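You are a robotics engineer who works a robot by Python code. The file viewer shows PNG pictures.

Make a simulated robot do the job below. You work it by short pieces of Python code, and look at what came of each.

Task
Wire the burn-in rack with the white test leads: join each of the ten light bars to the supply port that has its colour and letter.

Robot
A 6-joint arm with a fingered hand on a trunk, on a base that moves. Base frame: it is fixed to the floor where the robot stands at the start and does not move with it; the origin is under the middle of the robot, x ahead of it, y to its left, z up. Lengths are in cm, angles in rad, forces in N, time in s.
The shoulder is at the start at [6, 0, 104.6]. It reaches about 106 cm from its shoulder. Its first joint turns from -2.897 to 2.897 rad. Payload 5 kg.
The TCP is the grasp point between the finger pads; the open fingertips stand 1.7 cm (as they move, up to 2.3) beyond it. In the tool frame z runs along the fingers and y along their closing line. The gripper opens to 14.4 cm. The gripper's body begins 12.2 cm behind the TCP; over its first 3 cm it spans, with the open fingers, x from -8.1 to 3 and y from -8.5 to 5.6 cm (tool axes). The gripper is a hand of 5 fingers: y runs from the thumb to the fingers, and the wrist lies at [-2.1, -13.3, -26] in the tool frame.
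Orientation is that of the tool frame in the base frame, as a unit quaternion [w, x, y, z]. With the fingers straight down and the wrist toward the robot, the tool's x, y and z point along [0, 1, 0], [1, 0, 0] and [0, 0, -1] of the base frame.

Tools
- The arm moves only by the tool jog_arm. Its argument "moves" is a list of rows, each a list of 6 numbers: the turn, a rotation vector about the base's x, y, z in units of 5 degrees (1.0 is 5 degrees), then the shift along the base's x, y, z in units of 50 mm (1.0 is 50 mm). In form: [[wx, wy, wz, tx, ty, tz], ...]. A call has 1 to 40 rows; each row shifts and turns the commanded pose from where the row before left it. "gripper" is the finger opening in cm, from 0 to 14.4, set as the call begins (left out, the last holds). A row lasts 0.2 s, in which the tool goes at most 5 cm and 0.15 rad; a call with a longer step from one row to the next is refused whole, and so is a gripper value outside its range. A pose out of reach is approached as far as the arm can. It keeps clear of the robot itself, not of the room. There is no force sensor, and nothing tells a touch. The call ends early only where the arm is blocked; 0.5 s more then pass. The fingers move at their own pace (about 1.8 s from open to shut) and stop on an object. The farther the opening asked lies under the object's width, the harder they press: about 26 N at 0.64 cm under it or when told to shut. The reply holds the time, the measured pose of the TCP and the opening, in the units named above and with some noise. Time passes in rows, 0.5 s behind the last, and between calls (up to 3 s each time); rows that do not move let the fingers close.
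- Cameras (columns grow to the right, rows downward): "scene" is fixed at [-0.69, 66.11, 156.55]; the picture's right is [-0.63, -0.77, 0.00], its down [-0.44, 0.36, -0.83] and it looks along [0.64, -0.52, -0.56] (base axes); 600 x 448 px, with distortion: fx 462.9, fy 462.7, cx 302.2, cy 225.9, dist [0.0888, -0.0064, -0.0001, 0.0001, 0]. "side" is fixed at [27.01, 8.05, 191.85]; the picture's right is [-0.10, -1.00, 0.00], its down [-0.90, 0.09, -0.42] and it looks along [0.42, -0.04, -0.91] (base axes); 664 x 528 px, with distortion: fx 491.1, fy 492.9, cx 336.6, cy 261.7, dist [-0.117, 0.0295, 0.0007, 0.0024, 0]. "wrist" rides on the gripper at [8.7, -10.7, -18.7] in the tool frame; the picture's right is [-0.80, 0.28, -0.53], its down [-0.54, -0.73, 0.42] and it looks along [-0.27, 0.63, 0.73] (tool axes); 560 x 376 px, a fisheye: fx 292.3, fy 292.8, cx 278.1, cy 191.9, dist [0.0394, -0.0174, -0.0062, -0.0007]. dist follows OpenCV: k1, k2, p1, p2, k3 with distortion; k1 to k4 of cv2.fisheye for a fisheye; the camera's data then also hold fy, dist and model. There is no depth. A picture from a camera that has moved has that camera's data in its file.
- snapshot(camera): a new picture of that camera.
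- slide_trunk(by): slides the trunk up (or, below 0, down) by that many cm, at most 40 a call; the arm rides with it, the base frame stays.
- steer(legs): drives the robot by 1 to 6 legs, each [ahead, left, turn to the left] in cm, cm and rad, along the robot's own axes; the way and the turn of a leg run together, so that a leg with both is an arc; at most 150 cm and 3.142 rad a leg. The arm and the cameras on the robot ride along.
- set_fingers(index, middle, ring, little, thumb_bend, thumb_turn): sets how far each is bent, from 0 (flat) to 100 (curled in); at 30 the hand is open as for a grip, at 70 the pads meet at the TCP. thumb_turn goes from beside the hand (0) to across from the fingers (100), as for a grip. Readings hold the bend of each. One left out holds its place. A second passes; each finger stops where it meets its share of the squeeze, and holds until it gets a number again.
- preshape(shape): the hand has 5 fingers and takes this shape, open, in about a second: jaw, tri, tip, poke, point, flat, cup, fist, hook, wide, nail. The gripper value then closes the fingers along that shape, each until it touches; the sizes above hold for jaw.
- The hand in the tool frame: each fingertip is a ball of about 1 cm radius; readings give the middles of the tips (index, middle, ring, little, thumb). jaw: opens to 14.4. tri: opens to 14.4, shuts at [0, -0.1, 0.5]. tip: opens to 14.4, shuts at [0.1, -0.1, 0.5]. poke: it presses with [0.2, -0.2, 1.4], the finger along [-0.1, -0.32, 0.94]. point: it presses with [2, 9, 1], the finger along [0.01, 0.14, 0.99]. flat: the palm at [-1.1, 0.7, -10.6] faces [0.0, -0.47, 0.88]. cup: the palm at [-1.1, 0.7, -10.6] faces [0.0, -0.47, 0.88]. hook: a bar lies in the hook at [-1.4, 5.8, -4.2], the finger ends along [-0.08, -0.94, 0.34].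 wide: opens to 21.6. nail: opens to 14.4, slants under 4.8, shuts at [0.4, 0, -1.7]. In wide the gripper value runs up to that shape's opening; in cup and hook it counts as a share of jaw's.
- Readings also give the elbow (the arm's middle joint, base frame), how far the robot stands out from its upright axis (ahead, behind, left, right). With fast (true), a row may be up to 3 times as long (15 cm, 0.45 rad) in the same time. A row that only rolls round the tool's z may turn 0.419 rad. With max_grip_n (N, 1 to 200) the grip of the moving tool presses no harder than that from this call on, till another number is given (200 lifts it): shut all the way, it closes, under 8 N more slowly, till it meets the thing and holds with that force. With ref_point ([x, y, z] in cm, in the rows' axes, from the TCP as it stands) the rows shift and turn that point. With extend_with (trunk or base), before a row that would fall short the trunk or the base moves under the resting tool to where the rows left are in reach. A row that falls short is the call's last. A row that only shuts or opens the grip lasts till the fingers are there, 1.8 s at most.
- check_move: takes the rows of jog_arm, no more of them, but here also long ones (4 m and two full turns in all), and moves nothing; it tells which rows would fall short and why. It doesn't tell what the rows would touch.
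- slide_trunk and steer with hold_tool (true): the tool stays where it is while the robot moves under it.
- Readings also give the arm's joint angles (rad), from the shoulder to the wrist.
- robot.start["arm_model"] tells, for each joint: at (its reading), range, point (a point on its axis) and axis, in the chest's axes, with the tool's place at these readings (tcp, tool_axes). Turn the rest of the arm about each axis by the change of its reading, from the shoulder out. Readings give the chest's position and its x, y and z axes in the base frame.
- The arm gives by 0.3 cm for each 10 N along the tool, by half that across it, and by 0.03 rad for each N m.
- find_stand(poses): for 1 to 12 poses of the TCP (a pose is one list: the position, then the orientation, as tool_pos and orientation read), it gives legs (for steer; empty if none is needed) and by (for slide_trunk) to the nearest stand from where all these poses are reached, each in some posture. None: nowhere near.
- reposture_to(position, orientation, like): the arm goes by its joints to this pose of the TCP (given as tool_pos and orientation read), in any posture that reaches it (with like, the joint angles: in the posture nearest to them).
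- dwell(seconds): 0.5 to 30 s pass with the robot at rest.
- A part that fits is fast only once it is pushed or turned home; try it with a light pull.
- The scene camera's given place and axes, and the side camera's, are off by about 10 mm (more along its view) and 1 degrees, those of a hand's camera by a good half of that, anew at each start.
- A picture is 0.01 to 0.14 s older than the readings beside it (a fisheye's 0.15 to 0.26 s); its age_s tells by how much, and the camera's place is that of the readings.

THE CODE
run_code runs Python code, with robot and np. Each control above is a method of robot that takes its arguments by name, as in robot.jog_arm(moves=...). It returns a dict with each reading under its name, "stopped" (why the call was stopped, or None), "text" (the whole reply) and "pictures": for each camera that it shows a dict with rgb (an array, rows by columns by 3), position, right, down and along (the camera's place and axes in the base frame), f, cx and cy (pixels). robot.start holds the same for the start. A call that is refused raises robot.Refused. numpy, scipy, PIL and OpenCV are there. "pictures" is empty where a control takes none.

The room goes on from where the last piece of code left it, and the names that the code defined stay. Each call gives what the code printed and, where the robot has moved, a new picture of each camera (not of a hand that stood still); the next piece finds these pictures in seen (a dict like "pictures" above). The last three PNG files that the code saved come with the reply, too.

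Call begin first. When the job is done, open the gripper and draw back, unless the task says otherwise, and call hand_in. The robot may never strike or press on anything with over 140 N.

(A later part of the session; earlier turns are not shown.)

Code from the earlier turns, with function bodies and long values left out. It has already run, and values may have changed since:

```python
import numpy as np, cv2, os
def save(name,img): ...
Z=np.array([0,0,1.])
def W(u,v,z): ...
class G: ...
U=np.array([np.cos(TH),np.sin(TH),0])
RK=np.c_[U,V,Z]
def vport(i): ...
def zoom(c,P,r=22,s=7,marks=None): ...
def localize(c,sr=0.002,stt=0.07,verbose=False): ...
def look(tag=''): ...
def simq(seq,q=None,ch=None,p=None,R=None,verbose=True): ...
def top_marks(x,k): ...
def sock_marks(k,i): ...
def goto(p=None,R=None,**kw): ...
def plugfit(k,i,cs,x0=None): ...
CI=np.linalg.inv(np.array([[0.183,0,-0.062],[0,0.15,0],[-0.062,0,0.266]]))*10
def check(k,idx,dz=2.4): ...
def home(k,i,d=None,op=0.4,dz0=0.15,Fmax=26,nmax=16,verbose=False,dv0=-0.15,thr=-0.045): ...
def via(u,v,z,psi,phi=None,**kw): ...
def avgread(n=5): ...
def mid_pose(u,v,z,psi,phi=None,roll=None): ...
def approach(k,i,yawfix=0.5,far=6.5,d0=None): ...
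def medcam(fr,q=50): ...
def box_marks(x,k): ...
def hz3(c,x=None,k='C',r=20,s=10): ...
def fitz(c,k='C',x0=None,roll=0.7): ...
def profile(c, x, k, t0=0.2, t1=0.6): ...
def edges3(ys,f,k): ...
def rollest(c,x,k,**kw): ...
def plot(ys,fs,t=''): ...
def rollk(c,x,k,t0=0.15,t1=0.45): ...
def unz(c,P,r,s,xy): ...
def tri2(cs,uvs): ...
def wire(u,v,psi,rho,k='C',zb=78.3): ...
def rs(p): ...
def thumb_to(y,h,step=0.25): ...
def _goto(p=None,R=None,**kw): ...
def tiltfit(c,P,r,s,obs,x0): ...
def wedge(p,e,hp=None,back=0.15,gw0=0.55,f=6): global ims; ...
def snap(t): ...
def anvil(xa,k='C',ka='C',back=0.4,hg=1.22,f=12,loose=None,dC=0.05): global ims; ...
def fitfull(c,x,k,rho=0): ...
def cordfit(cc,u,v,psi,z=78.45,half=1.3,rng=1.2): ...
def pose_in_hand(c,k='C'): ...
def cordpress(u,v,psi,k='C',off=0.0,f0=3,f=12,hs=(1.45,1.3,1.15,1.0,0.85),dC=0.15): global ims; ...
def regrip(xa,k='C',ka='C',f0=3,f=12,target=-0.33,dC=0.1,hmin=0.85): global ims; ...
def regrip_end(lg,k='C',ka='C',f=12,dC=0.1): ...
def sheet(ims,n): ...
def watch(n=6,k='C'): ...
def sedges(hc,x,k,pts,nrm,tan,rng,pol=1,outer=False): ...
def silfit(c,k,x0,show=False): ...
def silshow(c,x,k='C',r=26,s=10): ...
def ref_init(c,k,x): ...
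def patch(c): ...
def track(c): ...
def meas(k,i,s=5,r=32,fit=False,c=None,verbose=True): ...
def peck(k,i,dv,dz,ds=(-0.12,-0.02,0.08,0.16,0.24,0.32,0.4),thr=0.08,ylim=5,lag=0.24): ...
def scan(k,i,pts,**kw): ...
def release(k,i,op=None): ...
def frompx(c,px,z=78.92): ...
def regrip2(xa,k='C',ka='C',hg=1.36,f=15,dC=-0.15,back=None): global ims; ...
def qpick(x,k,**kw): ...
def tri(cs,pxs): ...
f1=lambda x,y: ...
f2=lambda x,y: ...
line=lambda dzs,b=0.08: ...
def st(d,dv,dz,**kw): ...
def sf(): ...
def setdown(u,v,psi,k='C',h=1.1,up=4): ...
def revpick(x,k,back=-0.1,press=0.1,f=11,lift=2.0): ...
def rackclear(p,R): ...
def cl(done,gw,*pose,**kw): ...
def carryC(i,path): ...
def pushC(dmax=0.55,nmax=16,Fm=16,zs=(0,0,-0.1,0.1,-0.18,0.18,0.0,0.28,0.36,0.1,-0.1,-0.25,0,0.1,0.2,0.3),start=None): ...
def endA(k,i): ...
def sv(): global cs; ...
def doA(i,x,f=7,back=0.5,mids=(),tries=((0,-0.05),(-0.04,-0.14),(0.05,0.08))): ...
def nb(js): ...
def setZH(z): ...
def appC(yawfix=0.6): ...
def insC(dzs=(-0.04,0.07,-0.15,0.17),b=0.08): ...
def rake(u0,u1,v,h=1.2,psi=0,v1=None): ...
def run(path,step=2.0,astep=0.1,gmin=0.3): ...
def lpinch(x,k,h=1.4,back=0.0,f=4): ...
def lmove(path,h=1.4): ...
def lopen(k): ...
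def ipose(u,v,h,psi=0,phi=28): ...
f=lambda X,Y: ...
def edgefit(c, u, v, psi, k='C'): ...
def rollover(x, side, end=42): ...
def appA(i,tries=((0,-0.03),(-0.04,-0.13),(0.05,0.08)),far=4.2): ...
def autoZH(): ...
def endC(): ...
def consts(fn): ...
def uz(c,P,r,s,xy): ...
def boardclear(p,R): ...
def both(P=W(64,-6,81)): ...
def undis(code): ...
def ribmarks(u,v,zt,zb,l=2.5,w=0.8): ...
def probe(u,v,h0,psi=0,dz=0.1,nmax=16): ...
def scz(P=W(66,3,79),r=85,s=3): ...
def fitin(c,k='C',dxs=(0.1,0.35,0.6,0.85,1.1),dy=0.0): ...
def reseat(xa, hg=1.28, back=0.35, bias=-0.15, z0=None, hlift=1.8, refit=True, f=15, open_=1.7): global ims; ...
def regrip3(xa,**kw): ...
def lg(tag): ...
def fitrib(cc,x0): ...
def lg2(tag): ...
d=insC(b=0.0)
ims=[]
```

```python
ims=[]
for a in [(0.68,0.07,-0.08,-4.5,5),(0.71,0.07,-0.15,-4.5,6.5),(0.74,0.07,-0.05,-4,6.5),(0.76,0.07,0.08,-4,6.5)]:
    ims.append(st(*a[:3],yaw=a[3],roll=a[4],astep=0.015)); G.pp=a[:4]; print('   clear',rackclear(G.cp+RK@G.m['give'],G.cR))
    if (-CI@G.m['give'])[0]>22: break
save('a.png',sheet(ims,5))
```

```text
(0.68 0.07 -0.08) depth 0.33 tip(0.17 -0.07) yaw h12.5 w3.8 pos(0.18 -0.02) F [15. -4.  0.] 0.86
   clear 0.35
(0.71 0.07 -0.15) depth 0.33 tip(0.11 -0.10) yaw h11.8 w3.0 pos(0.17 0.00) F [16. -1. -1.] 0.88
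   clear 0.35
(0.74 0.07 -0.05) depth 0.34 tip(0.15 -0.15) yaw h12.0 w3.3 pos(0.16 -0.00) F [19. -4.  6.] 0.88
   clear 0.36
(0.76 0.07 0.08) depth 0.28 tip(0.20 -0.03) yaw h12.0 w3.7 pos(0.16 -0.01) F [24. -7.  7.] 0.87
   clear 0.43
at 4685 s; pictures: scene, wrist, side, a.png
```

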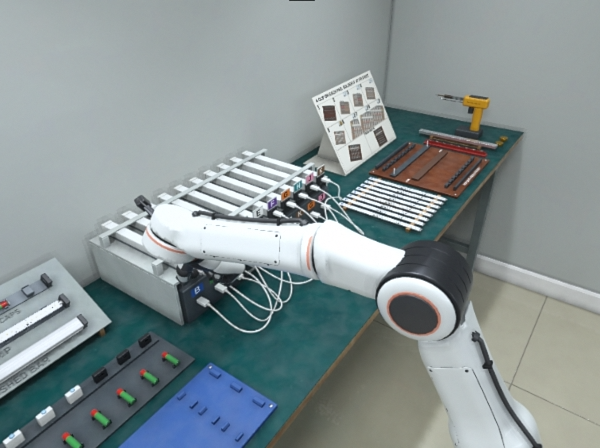

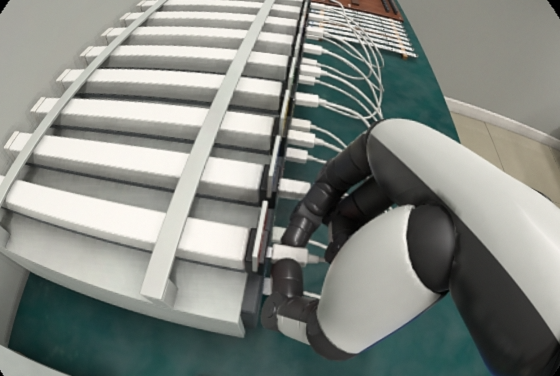

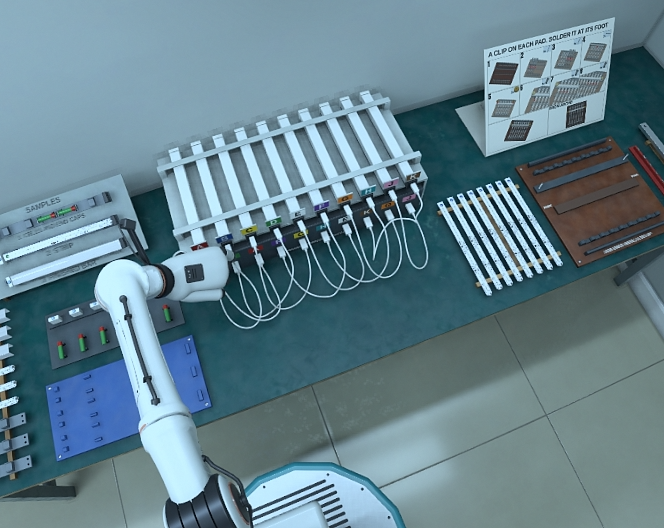

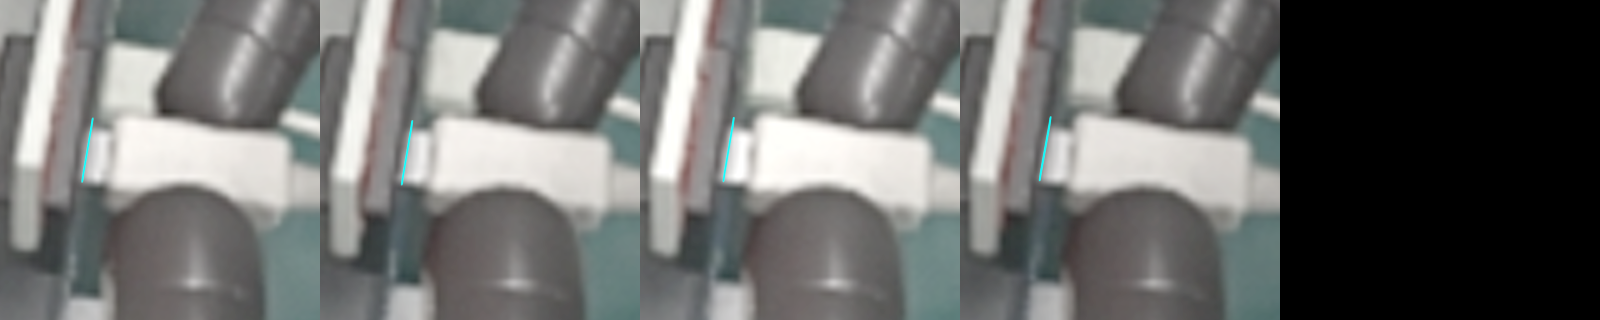

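```python
ims=[]
for a in [(0.6,0.1,-0.05,-5,3),(0.62,0.12,-0.15,-5.5,0),(0.68,0.12,-0.25,-5.5,0),(0.7,0.12,-0.3,-5.5,-2),(0.7,0.12,-0.15,-5.5,-2)]:
    ims.append(st(*a[:3],yaw=a[3],roll=a[4],astep=0.015)); G.pp=a[:4]; print('   clear',rackclear(G.cp+RK@G.m['give'],G.cR))
    if (-CI@G.m['give'])[0]>22: break
save('a.png',sheet(ims,5))
```

```text
(0.60 0.10 -0.05) depth 0.29 tip(0.16 -0.05) yaw h10.8 w2.1 pos(0.15 -0.00) F [11. -4. -0.] 0.86
   clear 0.32
(0.62 0.12 -0.15) depth 0.29 tip(0.13 -0.05) yaw h9.7 w0.4 pos(0.14 -0.00) F [11. -5. -4.] 0.91
   clear 0.27
(0.68 0.12 -0.25) depth 0.27 tip(0.15 -0.09) yaw h9.7 w0.6 pos(0.15 -0.01) F [15. -5. -5.] 0.91
   clear 0.3
(0.70 0.12 -0.30) depth 0.30 tip(0.00 -0.13) yaw h8.2 w-1.1 pos(0.17 -0.02) F [15. -2. -5.] 0.92
   clear 0.27
(0.70 0.12 -0.15) depth 0.31 tip(0.03 -0.09) yaw h8.2 w-1.1 pos(0.17 -0.02) F [16. -2. -1.] 0.92
   clear 0.26
at 4689 s; pictures: scene, wrist, side, a.png
```

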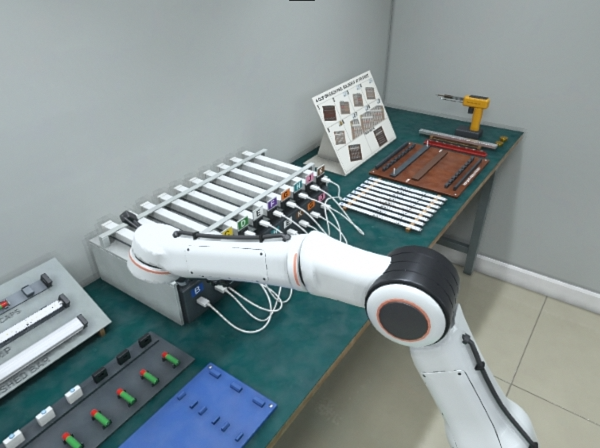

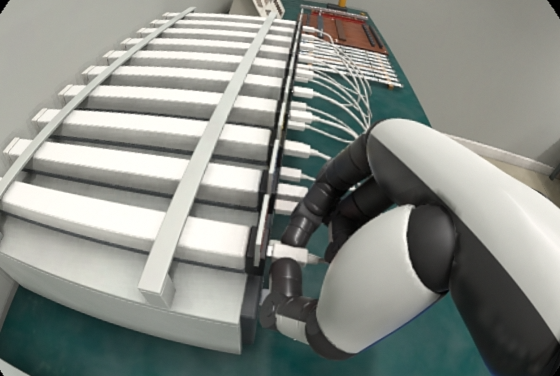

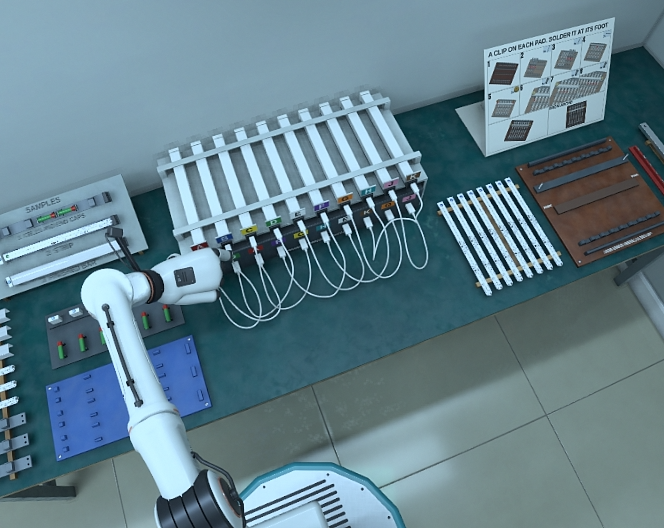

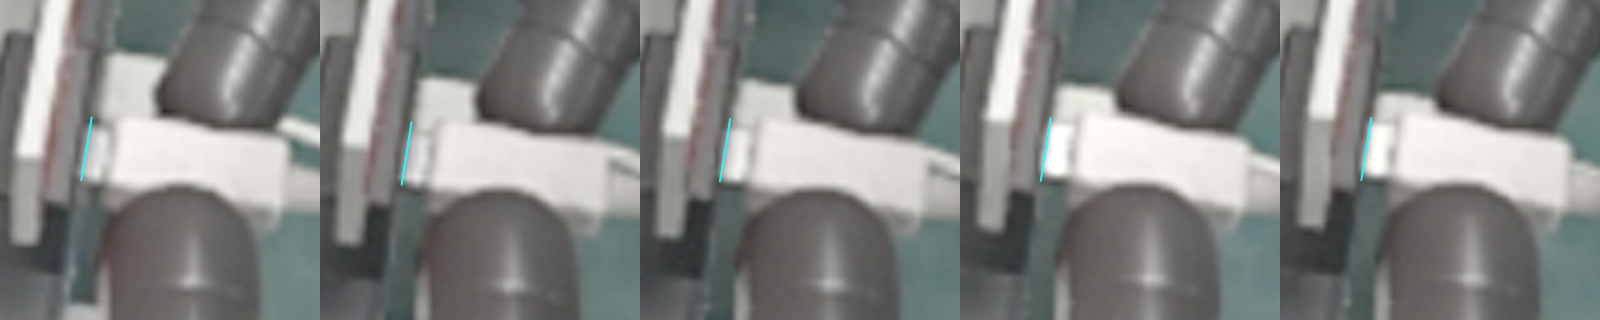

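```python
ims=[]; d=0.68
for dz in [0.0,0.15,0.28,0.1,-0.1,0.1,0.25,0.05]:
    ims.append(st(d,0.08,dz,yaw=-4.5,roll=3,astep=0.015)); G.pp=(d,0.08,dz,-4.5); cl=rackclear(G.cp+RK@G.m['give'],G.cR); F=-CI@G.m['give']; print('   clear',cl)
    if F[0]>23 or cl<0.08: break
    d+=0.05 if F[0]<14 else 0.02 if F[0]<17 else 0
save('a.png',sheet(ims,4))
```

```text
(0.68 0.08 0.00) depth 0.36 tip(0.10 -0.02) yaw h8.0 w-0.4 pos(0.17 -0.01) F [14. -7.  1.] 0.87
   clear 0.32
(0.73 0.08 0.15) depth 0.38 tip(0.07 -0.03) yaw h7.0 w-1.4 pos(0.17 0.01) F [18. -7.  8.] 0.86
   clear 0.3
(0.73 0.08 0.28) depth 0.35 tip(0.10 0.14) yaw h6.8 w-1.6 pos(0.17 0.01) F [19. -9.  7.] 0.82
   clear 0.33
(0.73 0.08 0.10) depth 0.41 tip(0.04 0.10) yaw h6.6 w-1.8 pos(0.17 0.02) F [13. -5.  0.] 0.82
   clear 0.26
(0.78 0.08 -0.10) depth 0.40 tip(0.12 0.05) yaw h7.4 w-0.9 pos(0.17 0.01) F [ 15. -10.  -5.] 0.85
   clear 0.28
(0.80 0.08 0.10) depth 0.42 tip(0.06 -0.04) yaw h7.7 w-0.7 pos(0.17 0.01) F [19. -5.  7.] 0.85
   clear 0.25
(0.80 0.08 0.25) depth 0.44 tip(0.05 -0.00) yaw h7.1 w-1.3 pos(0.16 0.03) F [18. -5. 11.] 0.83
   clear 0.22
(0.80 0.08 0.05) depth 0.45 tip(0.03 -0.02) yaw h7.3 w-1.1 pos(0.15 0.03) F [15. -3.  3.] 0.84
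   clear 0.21
at 4695 s; pictures: scene, wrist, side, a.png
```

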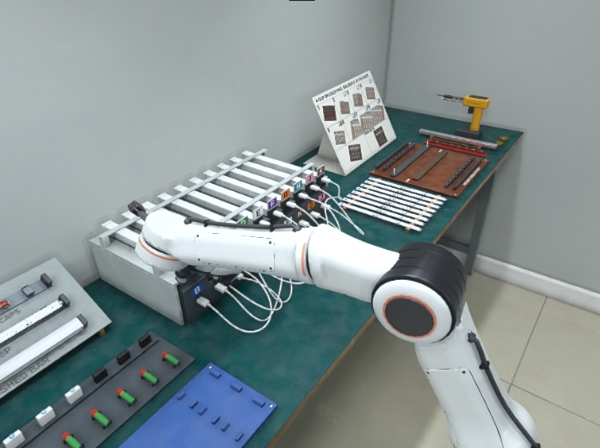

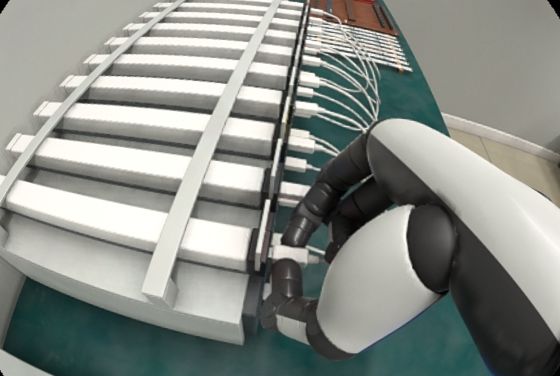

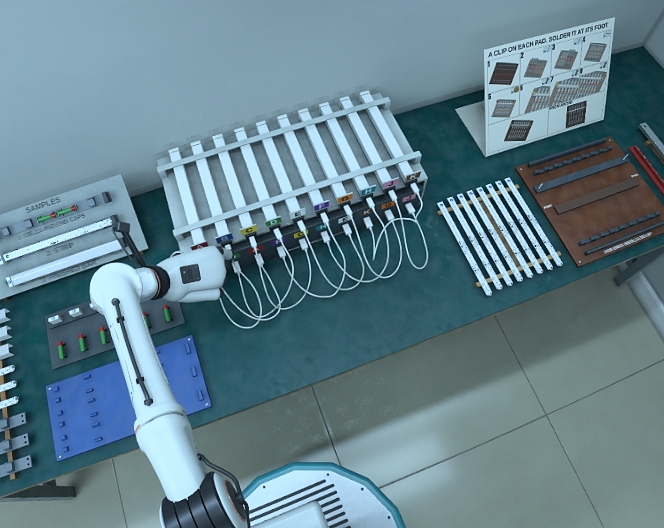

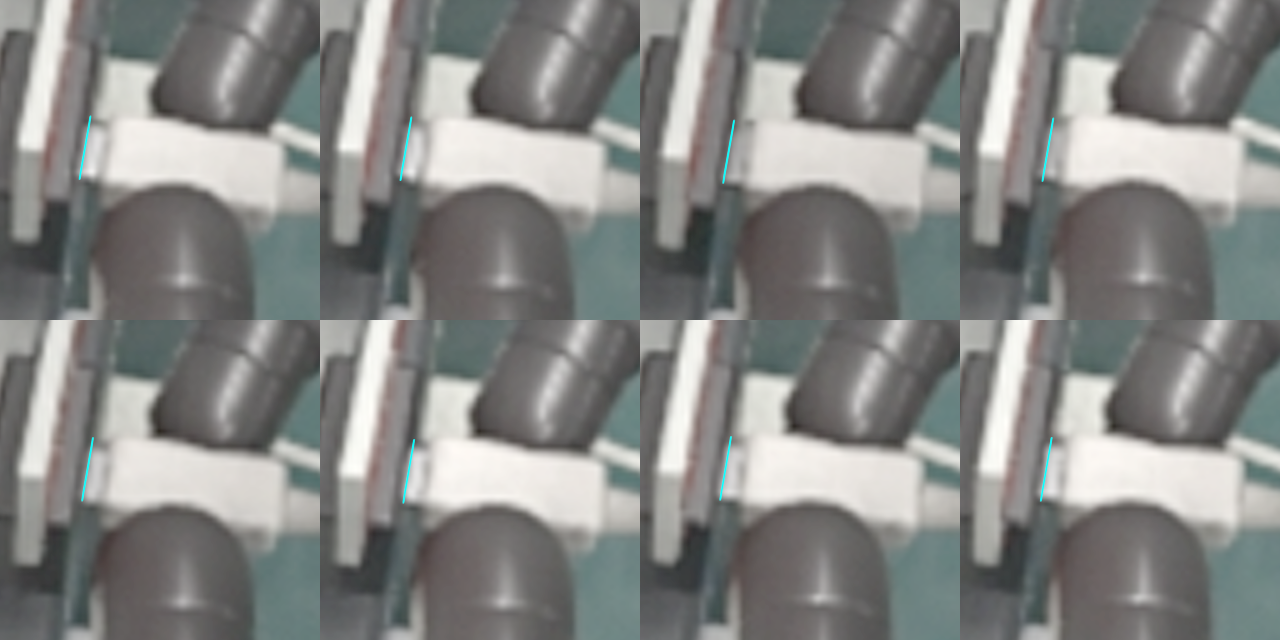

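```python
ims=[]; d=0.83
for dz in [-0.08,0.12,0.24,0.05,-0.08,0.15,0.22,0.05]:
    ims.append(st(d,0.11,dz,yaw=-3.2,roll=3,astep=0.015)); G.pp=(d,0.11,dz,-3.2); cl=rackclear(G.cp+RK@G.m['give'],G.cR); F=-CI@G.m['give']; print('   clear',cl)
    if F[0]>23 or cl<0.08 or (G.m['depth']>0.55 and abs(dz-0.05)<0.11): break
    d+=0.05 if F[0]<14 else 0.025 if F[0]<18 else 0
save('a.png',sheet(ims,4))
```

```text
(0.83 0.11 -0.08) depth 0.41 tip(0.13 -0.01) yaw h9.1 w1.2 pos(0.12 0.01) F [16. -5. -2.] 0.85
   clear 0.33
(0.85 0.11 0.12) depth 0.41 tip(0.14 0.03) yaw h9.1 w1.8 pos(0.12 0.01) F [19. -4.  5.] 0.82
   clear 0.32
(0.85 0.11 0.24) depth 0.41 tip(0.16 0.05) yaw h8.8 w1.5 pos(0.12 0.02) F [21. -6.  9.] 0.82
   clear 0.33
(0.85 0.11 0.05) depth 0.41 tip(0.10 -0.01) yaw h8.9 w1.5 pos(0.12 0.02) F [19. -1.  4.] 0.84
   clear 0.32
(0.85 0.11 -0.08) depth 0.43 tip(0.18 0.07) yaw h9.3 w2.0 pos(0.12 0.02) F [15. -6. -5.] 0.84
   clear 0.3
(0.88 0.11 0.15) depth 0.44 tip(0.13 0.05) yaw h9.1 w1.8 pos(0.11 0.03) F [19. -2.  5.] 0.82
   clear 0.29
(0.88 0.11 0.22) depth 0.45 tip(0.13 0.04) yaw h9.6 w2.2 pos(0.11 0.03) F [19. -1.  8.] 0.78
   clear 0.28
(0.88 0.11 0.05) depth 0.44 tip(0.18 0.07) yaw h10.3 w2.9 pos(0.11 0.02) F [17. -4.  1.] 0.82
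   clear 0.28
at 4700 s; pictures: scene, wrist, side, a.png
```

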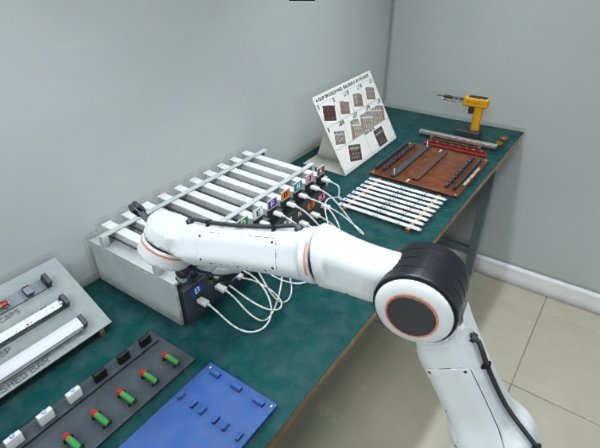

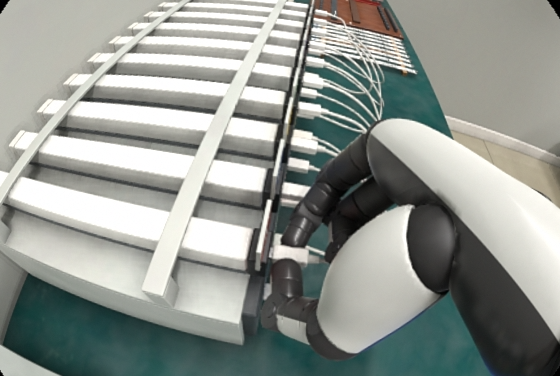

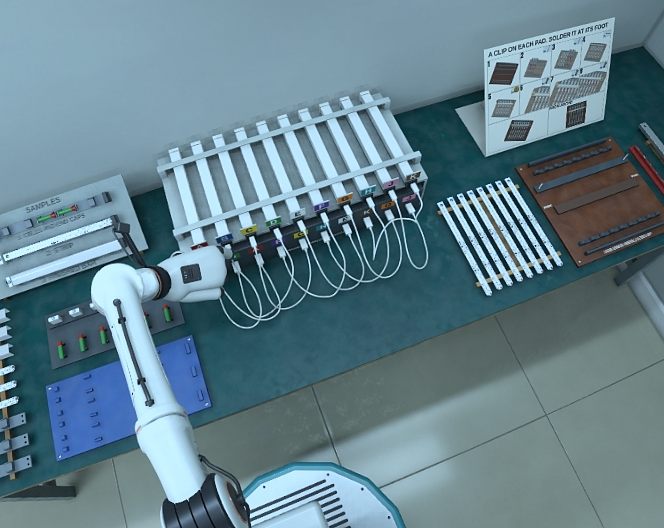

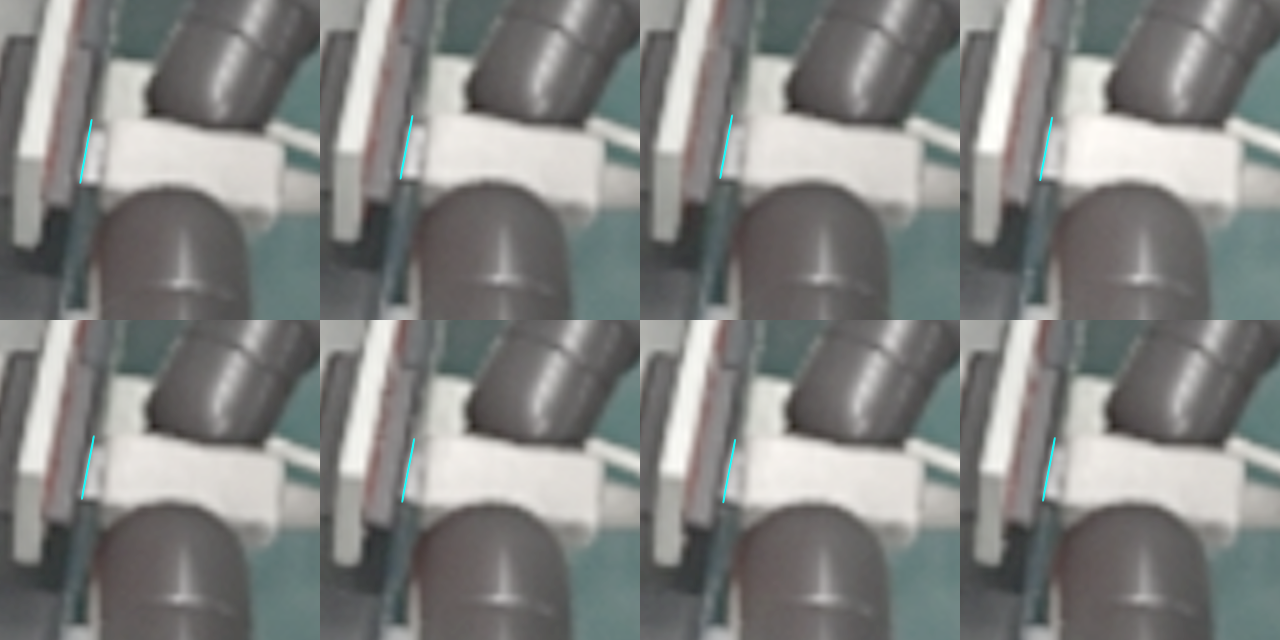

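```python
ims=[]; d=0.84
for dz,yw,rl in [(0.08,-5,3),(0.22,-5.5,3),(0.05,-5.5,3),(-0.05,-5.5,4),(0.15,-5.5,4),(0.25,-5.5,2),(0.08,-5.5,2),(0.05,-5,3)]:
    ims.append(st(d,0.07,dz,yaw=yw,roll=rl,astep=0.015)); G.pp=(d,0.07,dz,yw); G.rl=rl; cl=rackclear(G.cp+RK@G.m['give'],G.cR); F=-CI@G.m['give']; print('   clear',cl)
    if F[0]>23 or cl<0.03 or (G.m['depth']>0.55 and abs(dz-0.05)<0.11): break
    d+=0.05 if F[0]<14 else 0.025 if F[0]<18 else 0
save('a.png',sheet(ims,4))
```

```text
(0.84 0.07 0.08) depth 0.47 tip(0.15 -0.02) yaw h10.5 w2.5 pos(0.10 0.01) F [14. -5.  4.] 0.83
   clear 0.1
(0.89 0.07 0.22) depth 0.49 tip(0.14 0.01) yaw h10.4 w1.0 pos(0.10 0.01) F [17. -6.  9.] 0.81
   clear 0.04
(0.92 0.07 0.05) depth 0.48 tip(0.13 0.02) yaw h10.2 w0.9 pos(0.10 0.02) F [16. -5.  2.] 0.81
   clear 0.05
(0.94 0.07 -0.05) depth 0.49 tip(0.20 0.01) yaw h10.5 w1.2 pos(0.08 -0.01) F [15. -9. -2.] 0.88
   clear 0.02
at 4703 s; pictures: scene, wrist, side, a.png
```

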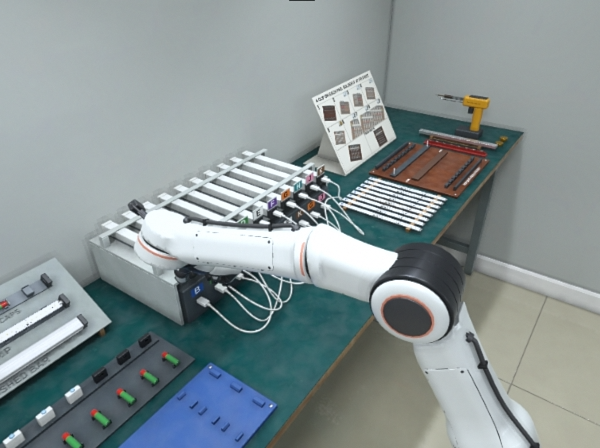

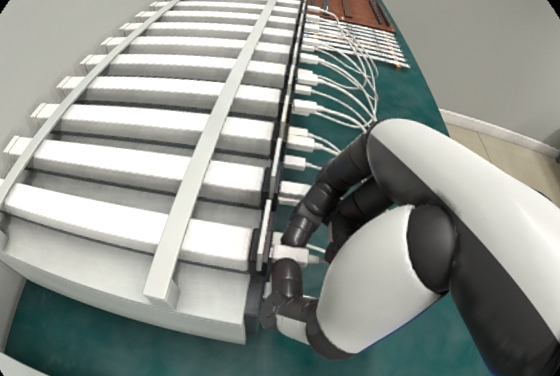

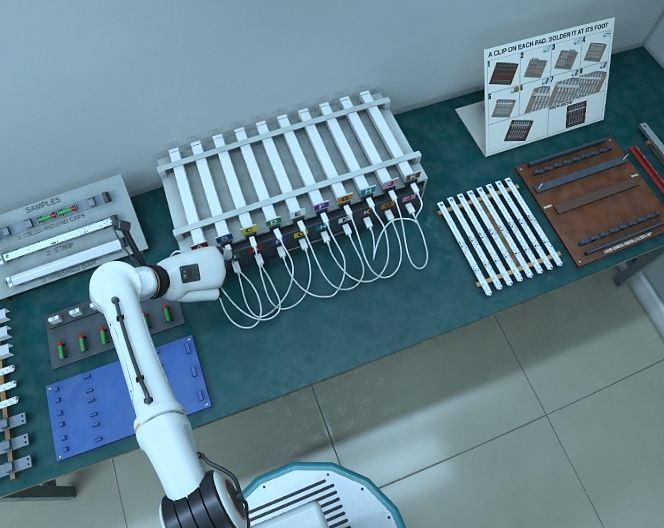

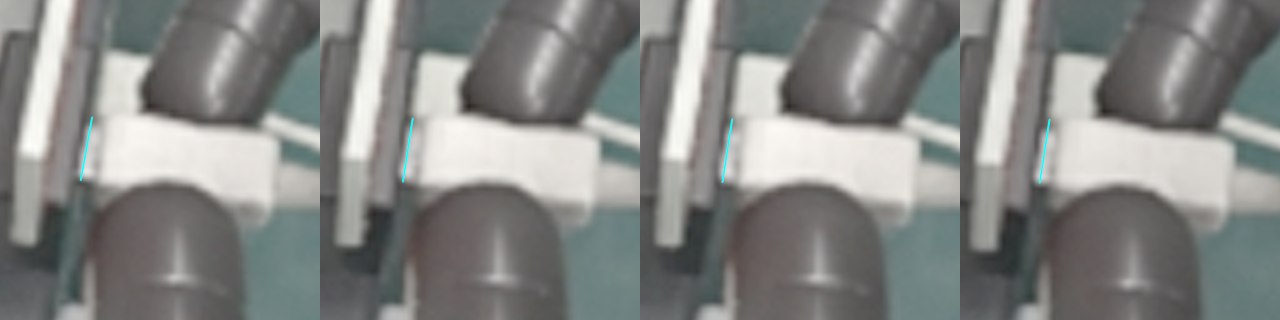

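```python
k,i=G.cur; d,dv,dz,yw=G.pp; g=G.m['give']; print(g)
ims=[st(d+g[0]*0.85,0.11,0.03,yaw=-4.2,roll=2.5)]
ims.append(release(k,i)); save('a.png',sheet([cv2.resize(a,(400,400)) for a in ims],4))
```

```text
[-0.286  0.141  0.139]
(0.70 0.11 0.03) depth 0.45 tip(0.10 -0.02) yaw h8.4 w-0.1 pos(0.07 0.02) F [ 4. -4.  0.] 0.81
released C 0 [-0.12 -0.14 -0.01  4.16 -1.47  0.68] 39 0.26 loc 5
at 4708 s; pictures: scene, wrist, side, a.png
```

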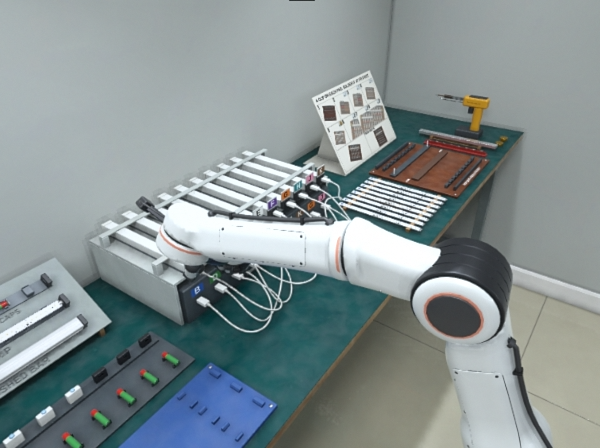

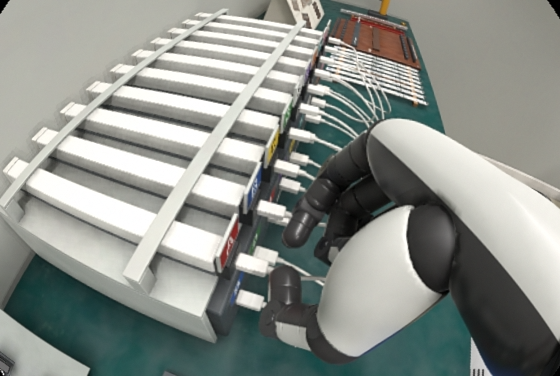

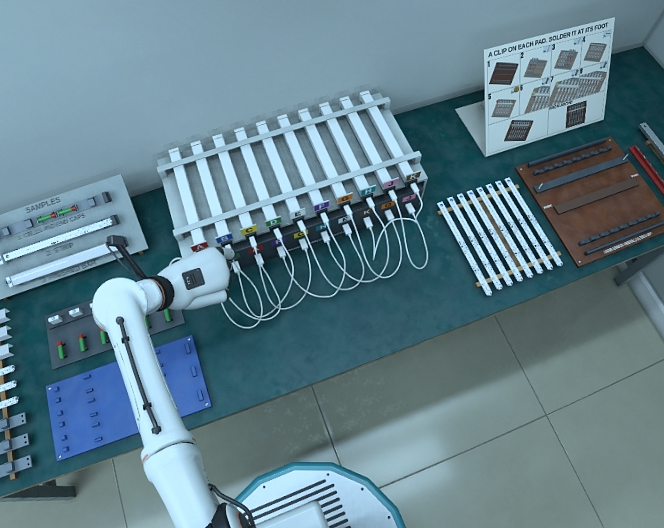

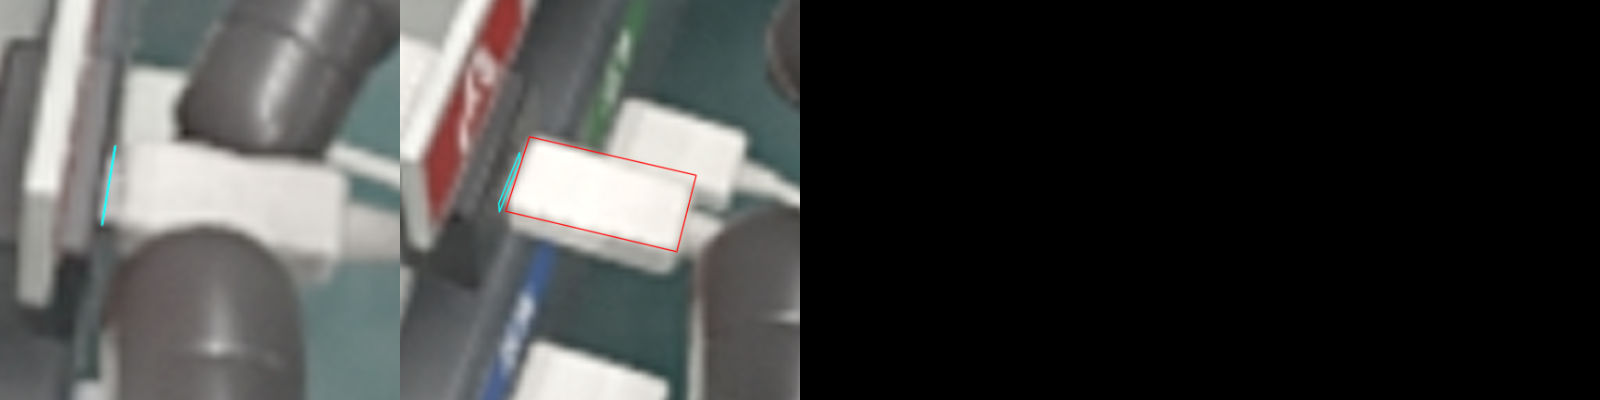

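```python
ims=home('C',0,op=0.2,dz0=0.15,dv0=-0.05,Fmax=23,nmax=10)
save('a.png',sheet([cv2.resize(a,(320,320)) for a in ims],5))
```

```text
gw 0.02 mid [-3.82 -0.15  0.15] off [-0.13 -0.18  0.08] F [0. 0. 0.] plug [-0.15 -0.13  5.82 -1.66] 40
home [(11, -0.14, 6), (10, -0.02, 5), (17, -0.02, 3), (23, 0.01, 2)]
 gw 1.07 mid [-4.63  0.09  2.63] off [-0.14 -0.01  0.1 ] F [0. 0. 0.] plug [-0.04  0.02  0.41 -0.09] 44
HOMED C 0 [-0.04  0.02  0.41 -0.09]
at 4718 s; pictures: scene, wrist, side, a.png
```

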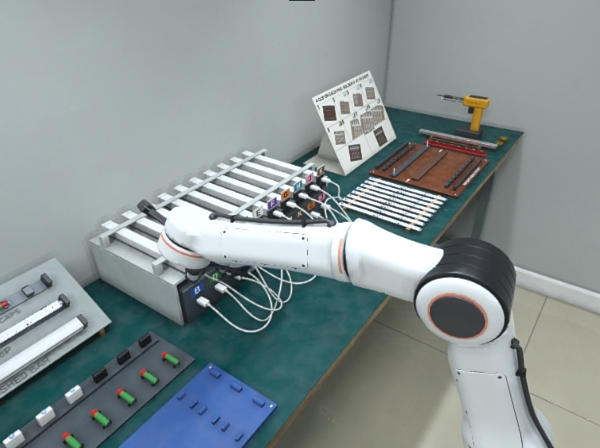

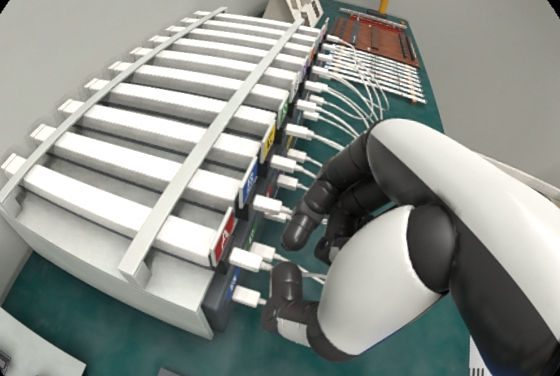

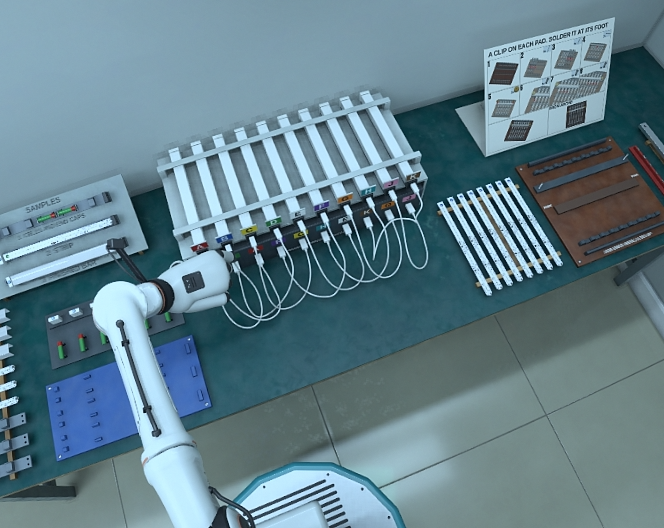

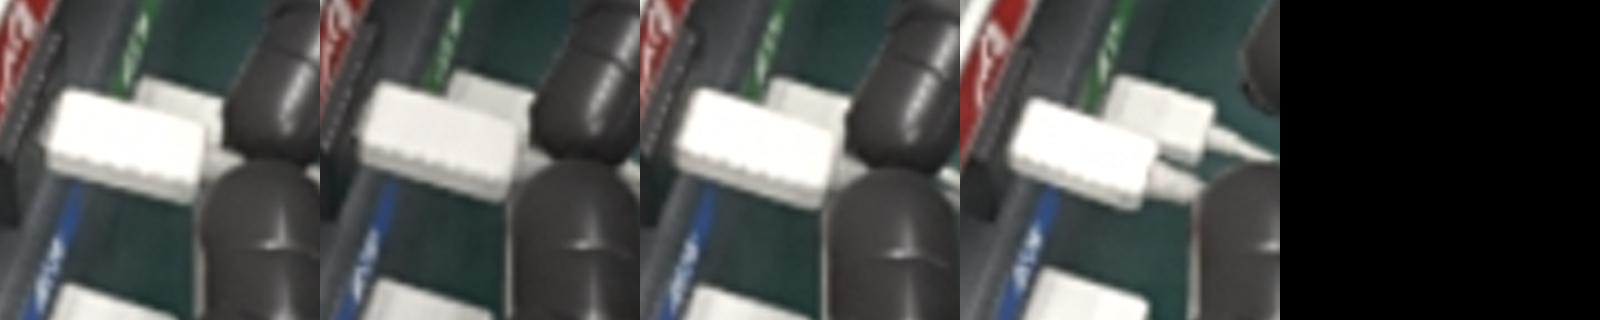

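```python
goto(G.cp+1.5*Z-0.3*U)
ims=check('C',range(0,6),dz=3.6)
save('a.png',sheet(ims,5))
```

```text
    mv(-0.55,0,0.1,0.25); grip(1.1,20,1); mv(-0.5,0,0,0.5); mv(-0.4,0,2.5,1); robot.dwell(seconds=0.5); G.e0=None; im=hmeas(); G.skip=None; return im

C 0 [-0.04  0.06 -1.8   1.01] 96 0.29
C 1 [-0.06 -0.04  2.01  0.78] 96 0.21
C 2 [-0.03  0.08 -1.07  0.72] 96 0.27
C 3 [-0.1  -0.13  5.46 -2.04] 83 0.36
C 4 [-0.09 -0.13  4.19 -2.76] 92 0.3
C 5 [-0.05  0.04 -0.7   0.31] 92 0.36
at 4728 s; pictures: scene, wrist, side, a.png
```

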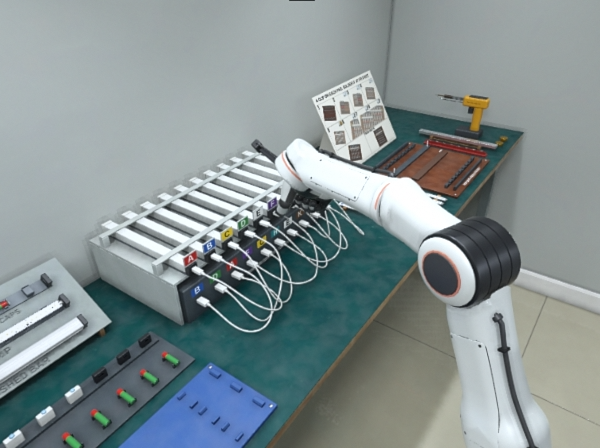

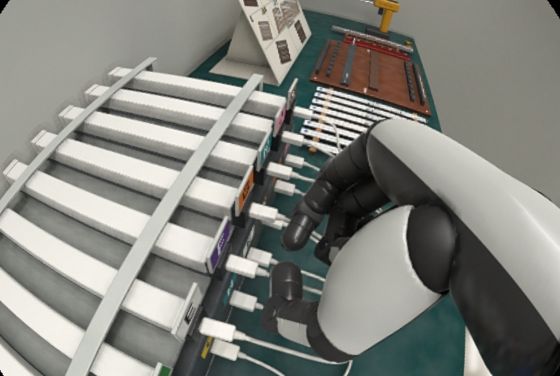

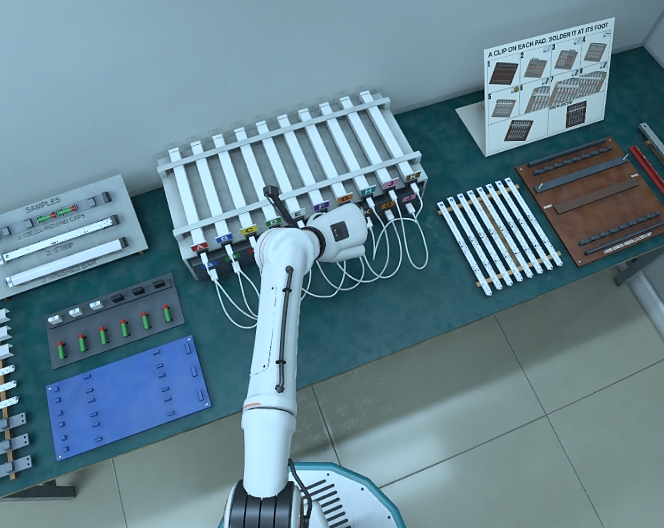

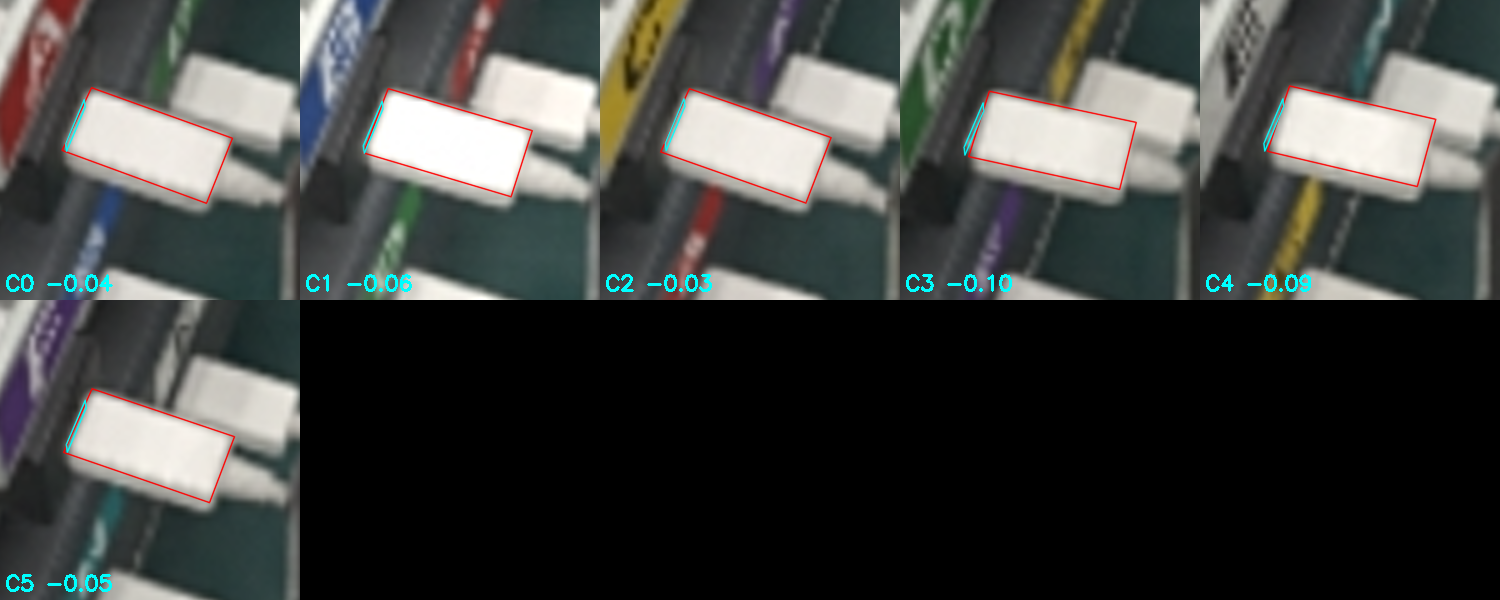

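```python
via(76,vport(5),101,0,step=2)
print(G.last['text'][:1500])
```

```text
t: 4728.8
tool_pos: [78.37, 2.55, 99.29]
orientation: [-0.032, 0.962, 0.124, 0.242]
grip_width: 1.07
shape: nail
bend: [73.0, 93.0, 95.0, 96.0, 52.0, 100.0]
fingertips: [[0.42, 1.6, -1.55], [-1.28, -0.57, -6.7], [-3.47, -0.99, -7.91], [-5.09, -1.12, -8.88], [0.35, -1.7, -1.82]]
joint angles: [0.433, 0.211, 0.0, 1.415, -0.826, 1.054, 1.258]
elbow: [20.59, 17.84, 119.55]
joints allow a turn about the tool's z of: [0.873, -0.698]
trunk travel left (down, up): [-26.6, 32.4]
robot x, y, heading: [3.46, 18.05, 0.287]
stands out: [68.7, 31.9, 31.9, 43.4]
chest position: [3.7, 17.75, 85.94]
chest axes: [[0.9595, 0.2816, -0.0009], [-0.2816, 0.9595, 0.0003], [0.001, -0.0001, 1.0]]
at 4729 s; pictures: scene, wrist, side
```

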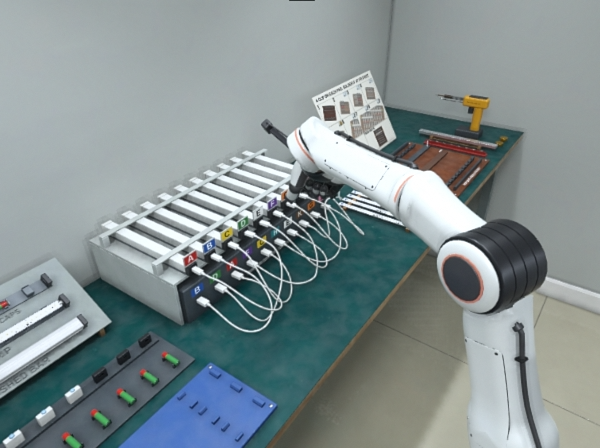

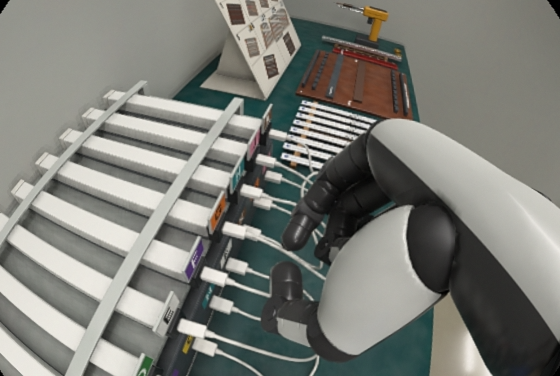

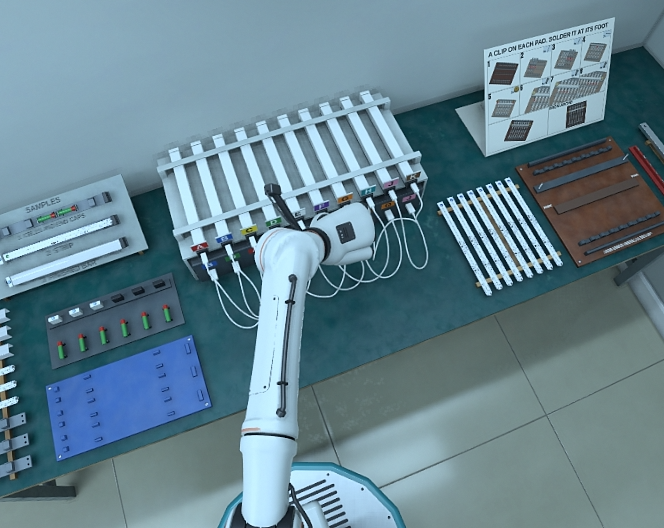

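```python
p,R=mid_pose(80.5,vport(9),92.4,0)
dp=(p-G.cp)/5
r=robot.check_move(moves=[[0,0,0,*dp]]); print(r['text'][:800])
```

```text
every row is in reach
fingertips at the last pose, as now bent (base frame): [[88.8, -20.2, 92.3], [84.5, -19.1, 96.1], [81.9, -19.4, 96.0], [80.1, -19.7, 96.1], [87.8, -17.1, 92.4]]
at 4729 s; pictures: scene, wrist, side
```

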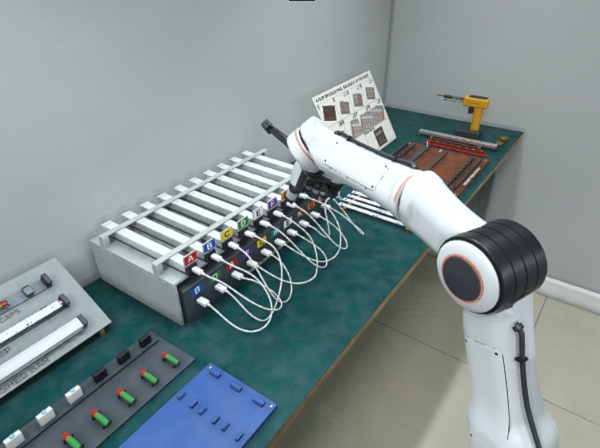

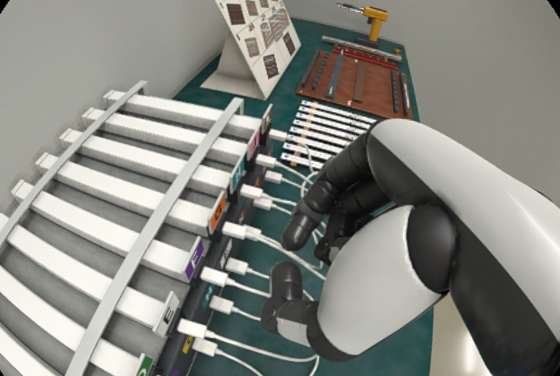

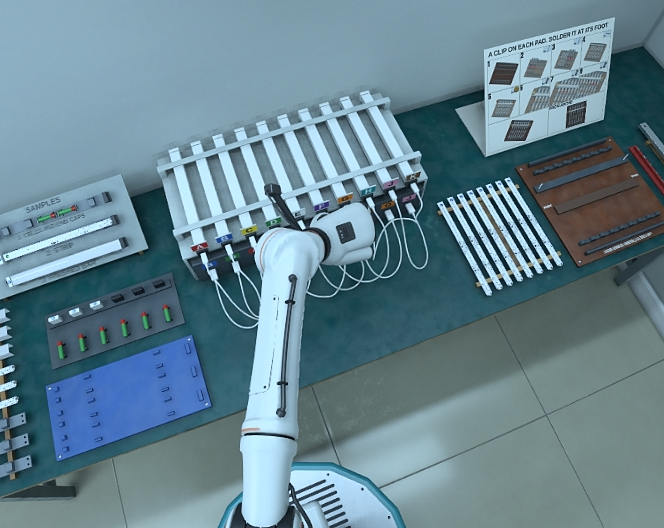

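```python
print(simq([mid_pose(79.1,vport(i),95.9,0) for i in (6,7,8,9)]))
ims=[]; lo=[]; G.lochk={}
for i in (6,7,8,9):
    ims+=check('C',[i],dz=3.6)
    cs=[localize(look()) for _ in range(2)]
    for j in (i,i+1):
        if j>9: continue
        y,d,n,mad=plugfit('A',j,cs); print('   lo',j,d[[0,1,3,4]].round(2),n,mad); G.lochk.setdefault(j,[]).append(d)
        im=zoom(cs[0],W(*y[:3]),25,6,top_marks(y,'A')[:1]+sock_marks('A',j)).copy(); cv2.putText(im,'A%d %.2f'%(j,d[0]),(5,290),0,0.7,(0,255,255),2); lo.append(im)
save('a.png',sheet(ims+lo,4))
```

```text
[ 79.616 -23.353  94.226] [ 0.5    0.374  0.     1.322 -0.777  0.94   1.257] E 0.00 marg 1.18 q6min 0.94 wrist [ 65.556 -10.053 116.197]
[ 79.616 -29.154  94.226] [ 0.585  0.467  0.     1.188 -0.694  0.936  1.128] E 0.00 marg 1.15 q6min 0.93 wrist [ 65.556 -15.854 116.197]
[ 79.616 -34.954  94.226] [ 0.662  0.585  0.     1.01  -0.618  0.966  0.989] E 0.00 marg 0.97 q6min 0.95 wrist [ 65.556 -21.654 116.197]
[ 79.616 -40.754  94.226] [ 0.731  0.746  0.     0.75  -0.559  1.052  0.837] E 0.00 marg 0.72 q6min 1.00 wrist [ 65.556 -27.454 116.197]
True
C 6 [-0.07 -0.04  3.07 -2.09] 93 0.42
   lo 6 [-0.04  0.04  0.62  1.2 ] 69 0.1
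   lo 7 [-0.07  0.13 -2.27  0.49] 78 0.11
C 7 [-0.04  0.02 -0.81  0.75] 92 0.31
   lo 7 [-0.09  0.1  -2.11  0.92] 68 0.13
   lo 8 [-0.06 -0.    0.18  1.21] 89 0.15
C 8 [-0.06  0.02 -0.83  0.78] 93 0.3
   lo 8 [-0.07  0.03  0.46  1.27] 77 0.15
   lo 9 [-0.09 -0.03  1.45  0.43] 95 0.23
C 9 [-0.07 -0.01  1.2   0.55] 96 0.19
   lo 9 [-0.09 -0.03  1.88  0.57] 76 0.13
at 4736 s; pictures: scene, wrist, side, a.png
```

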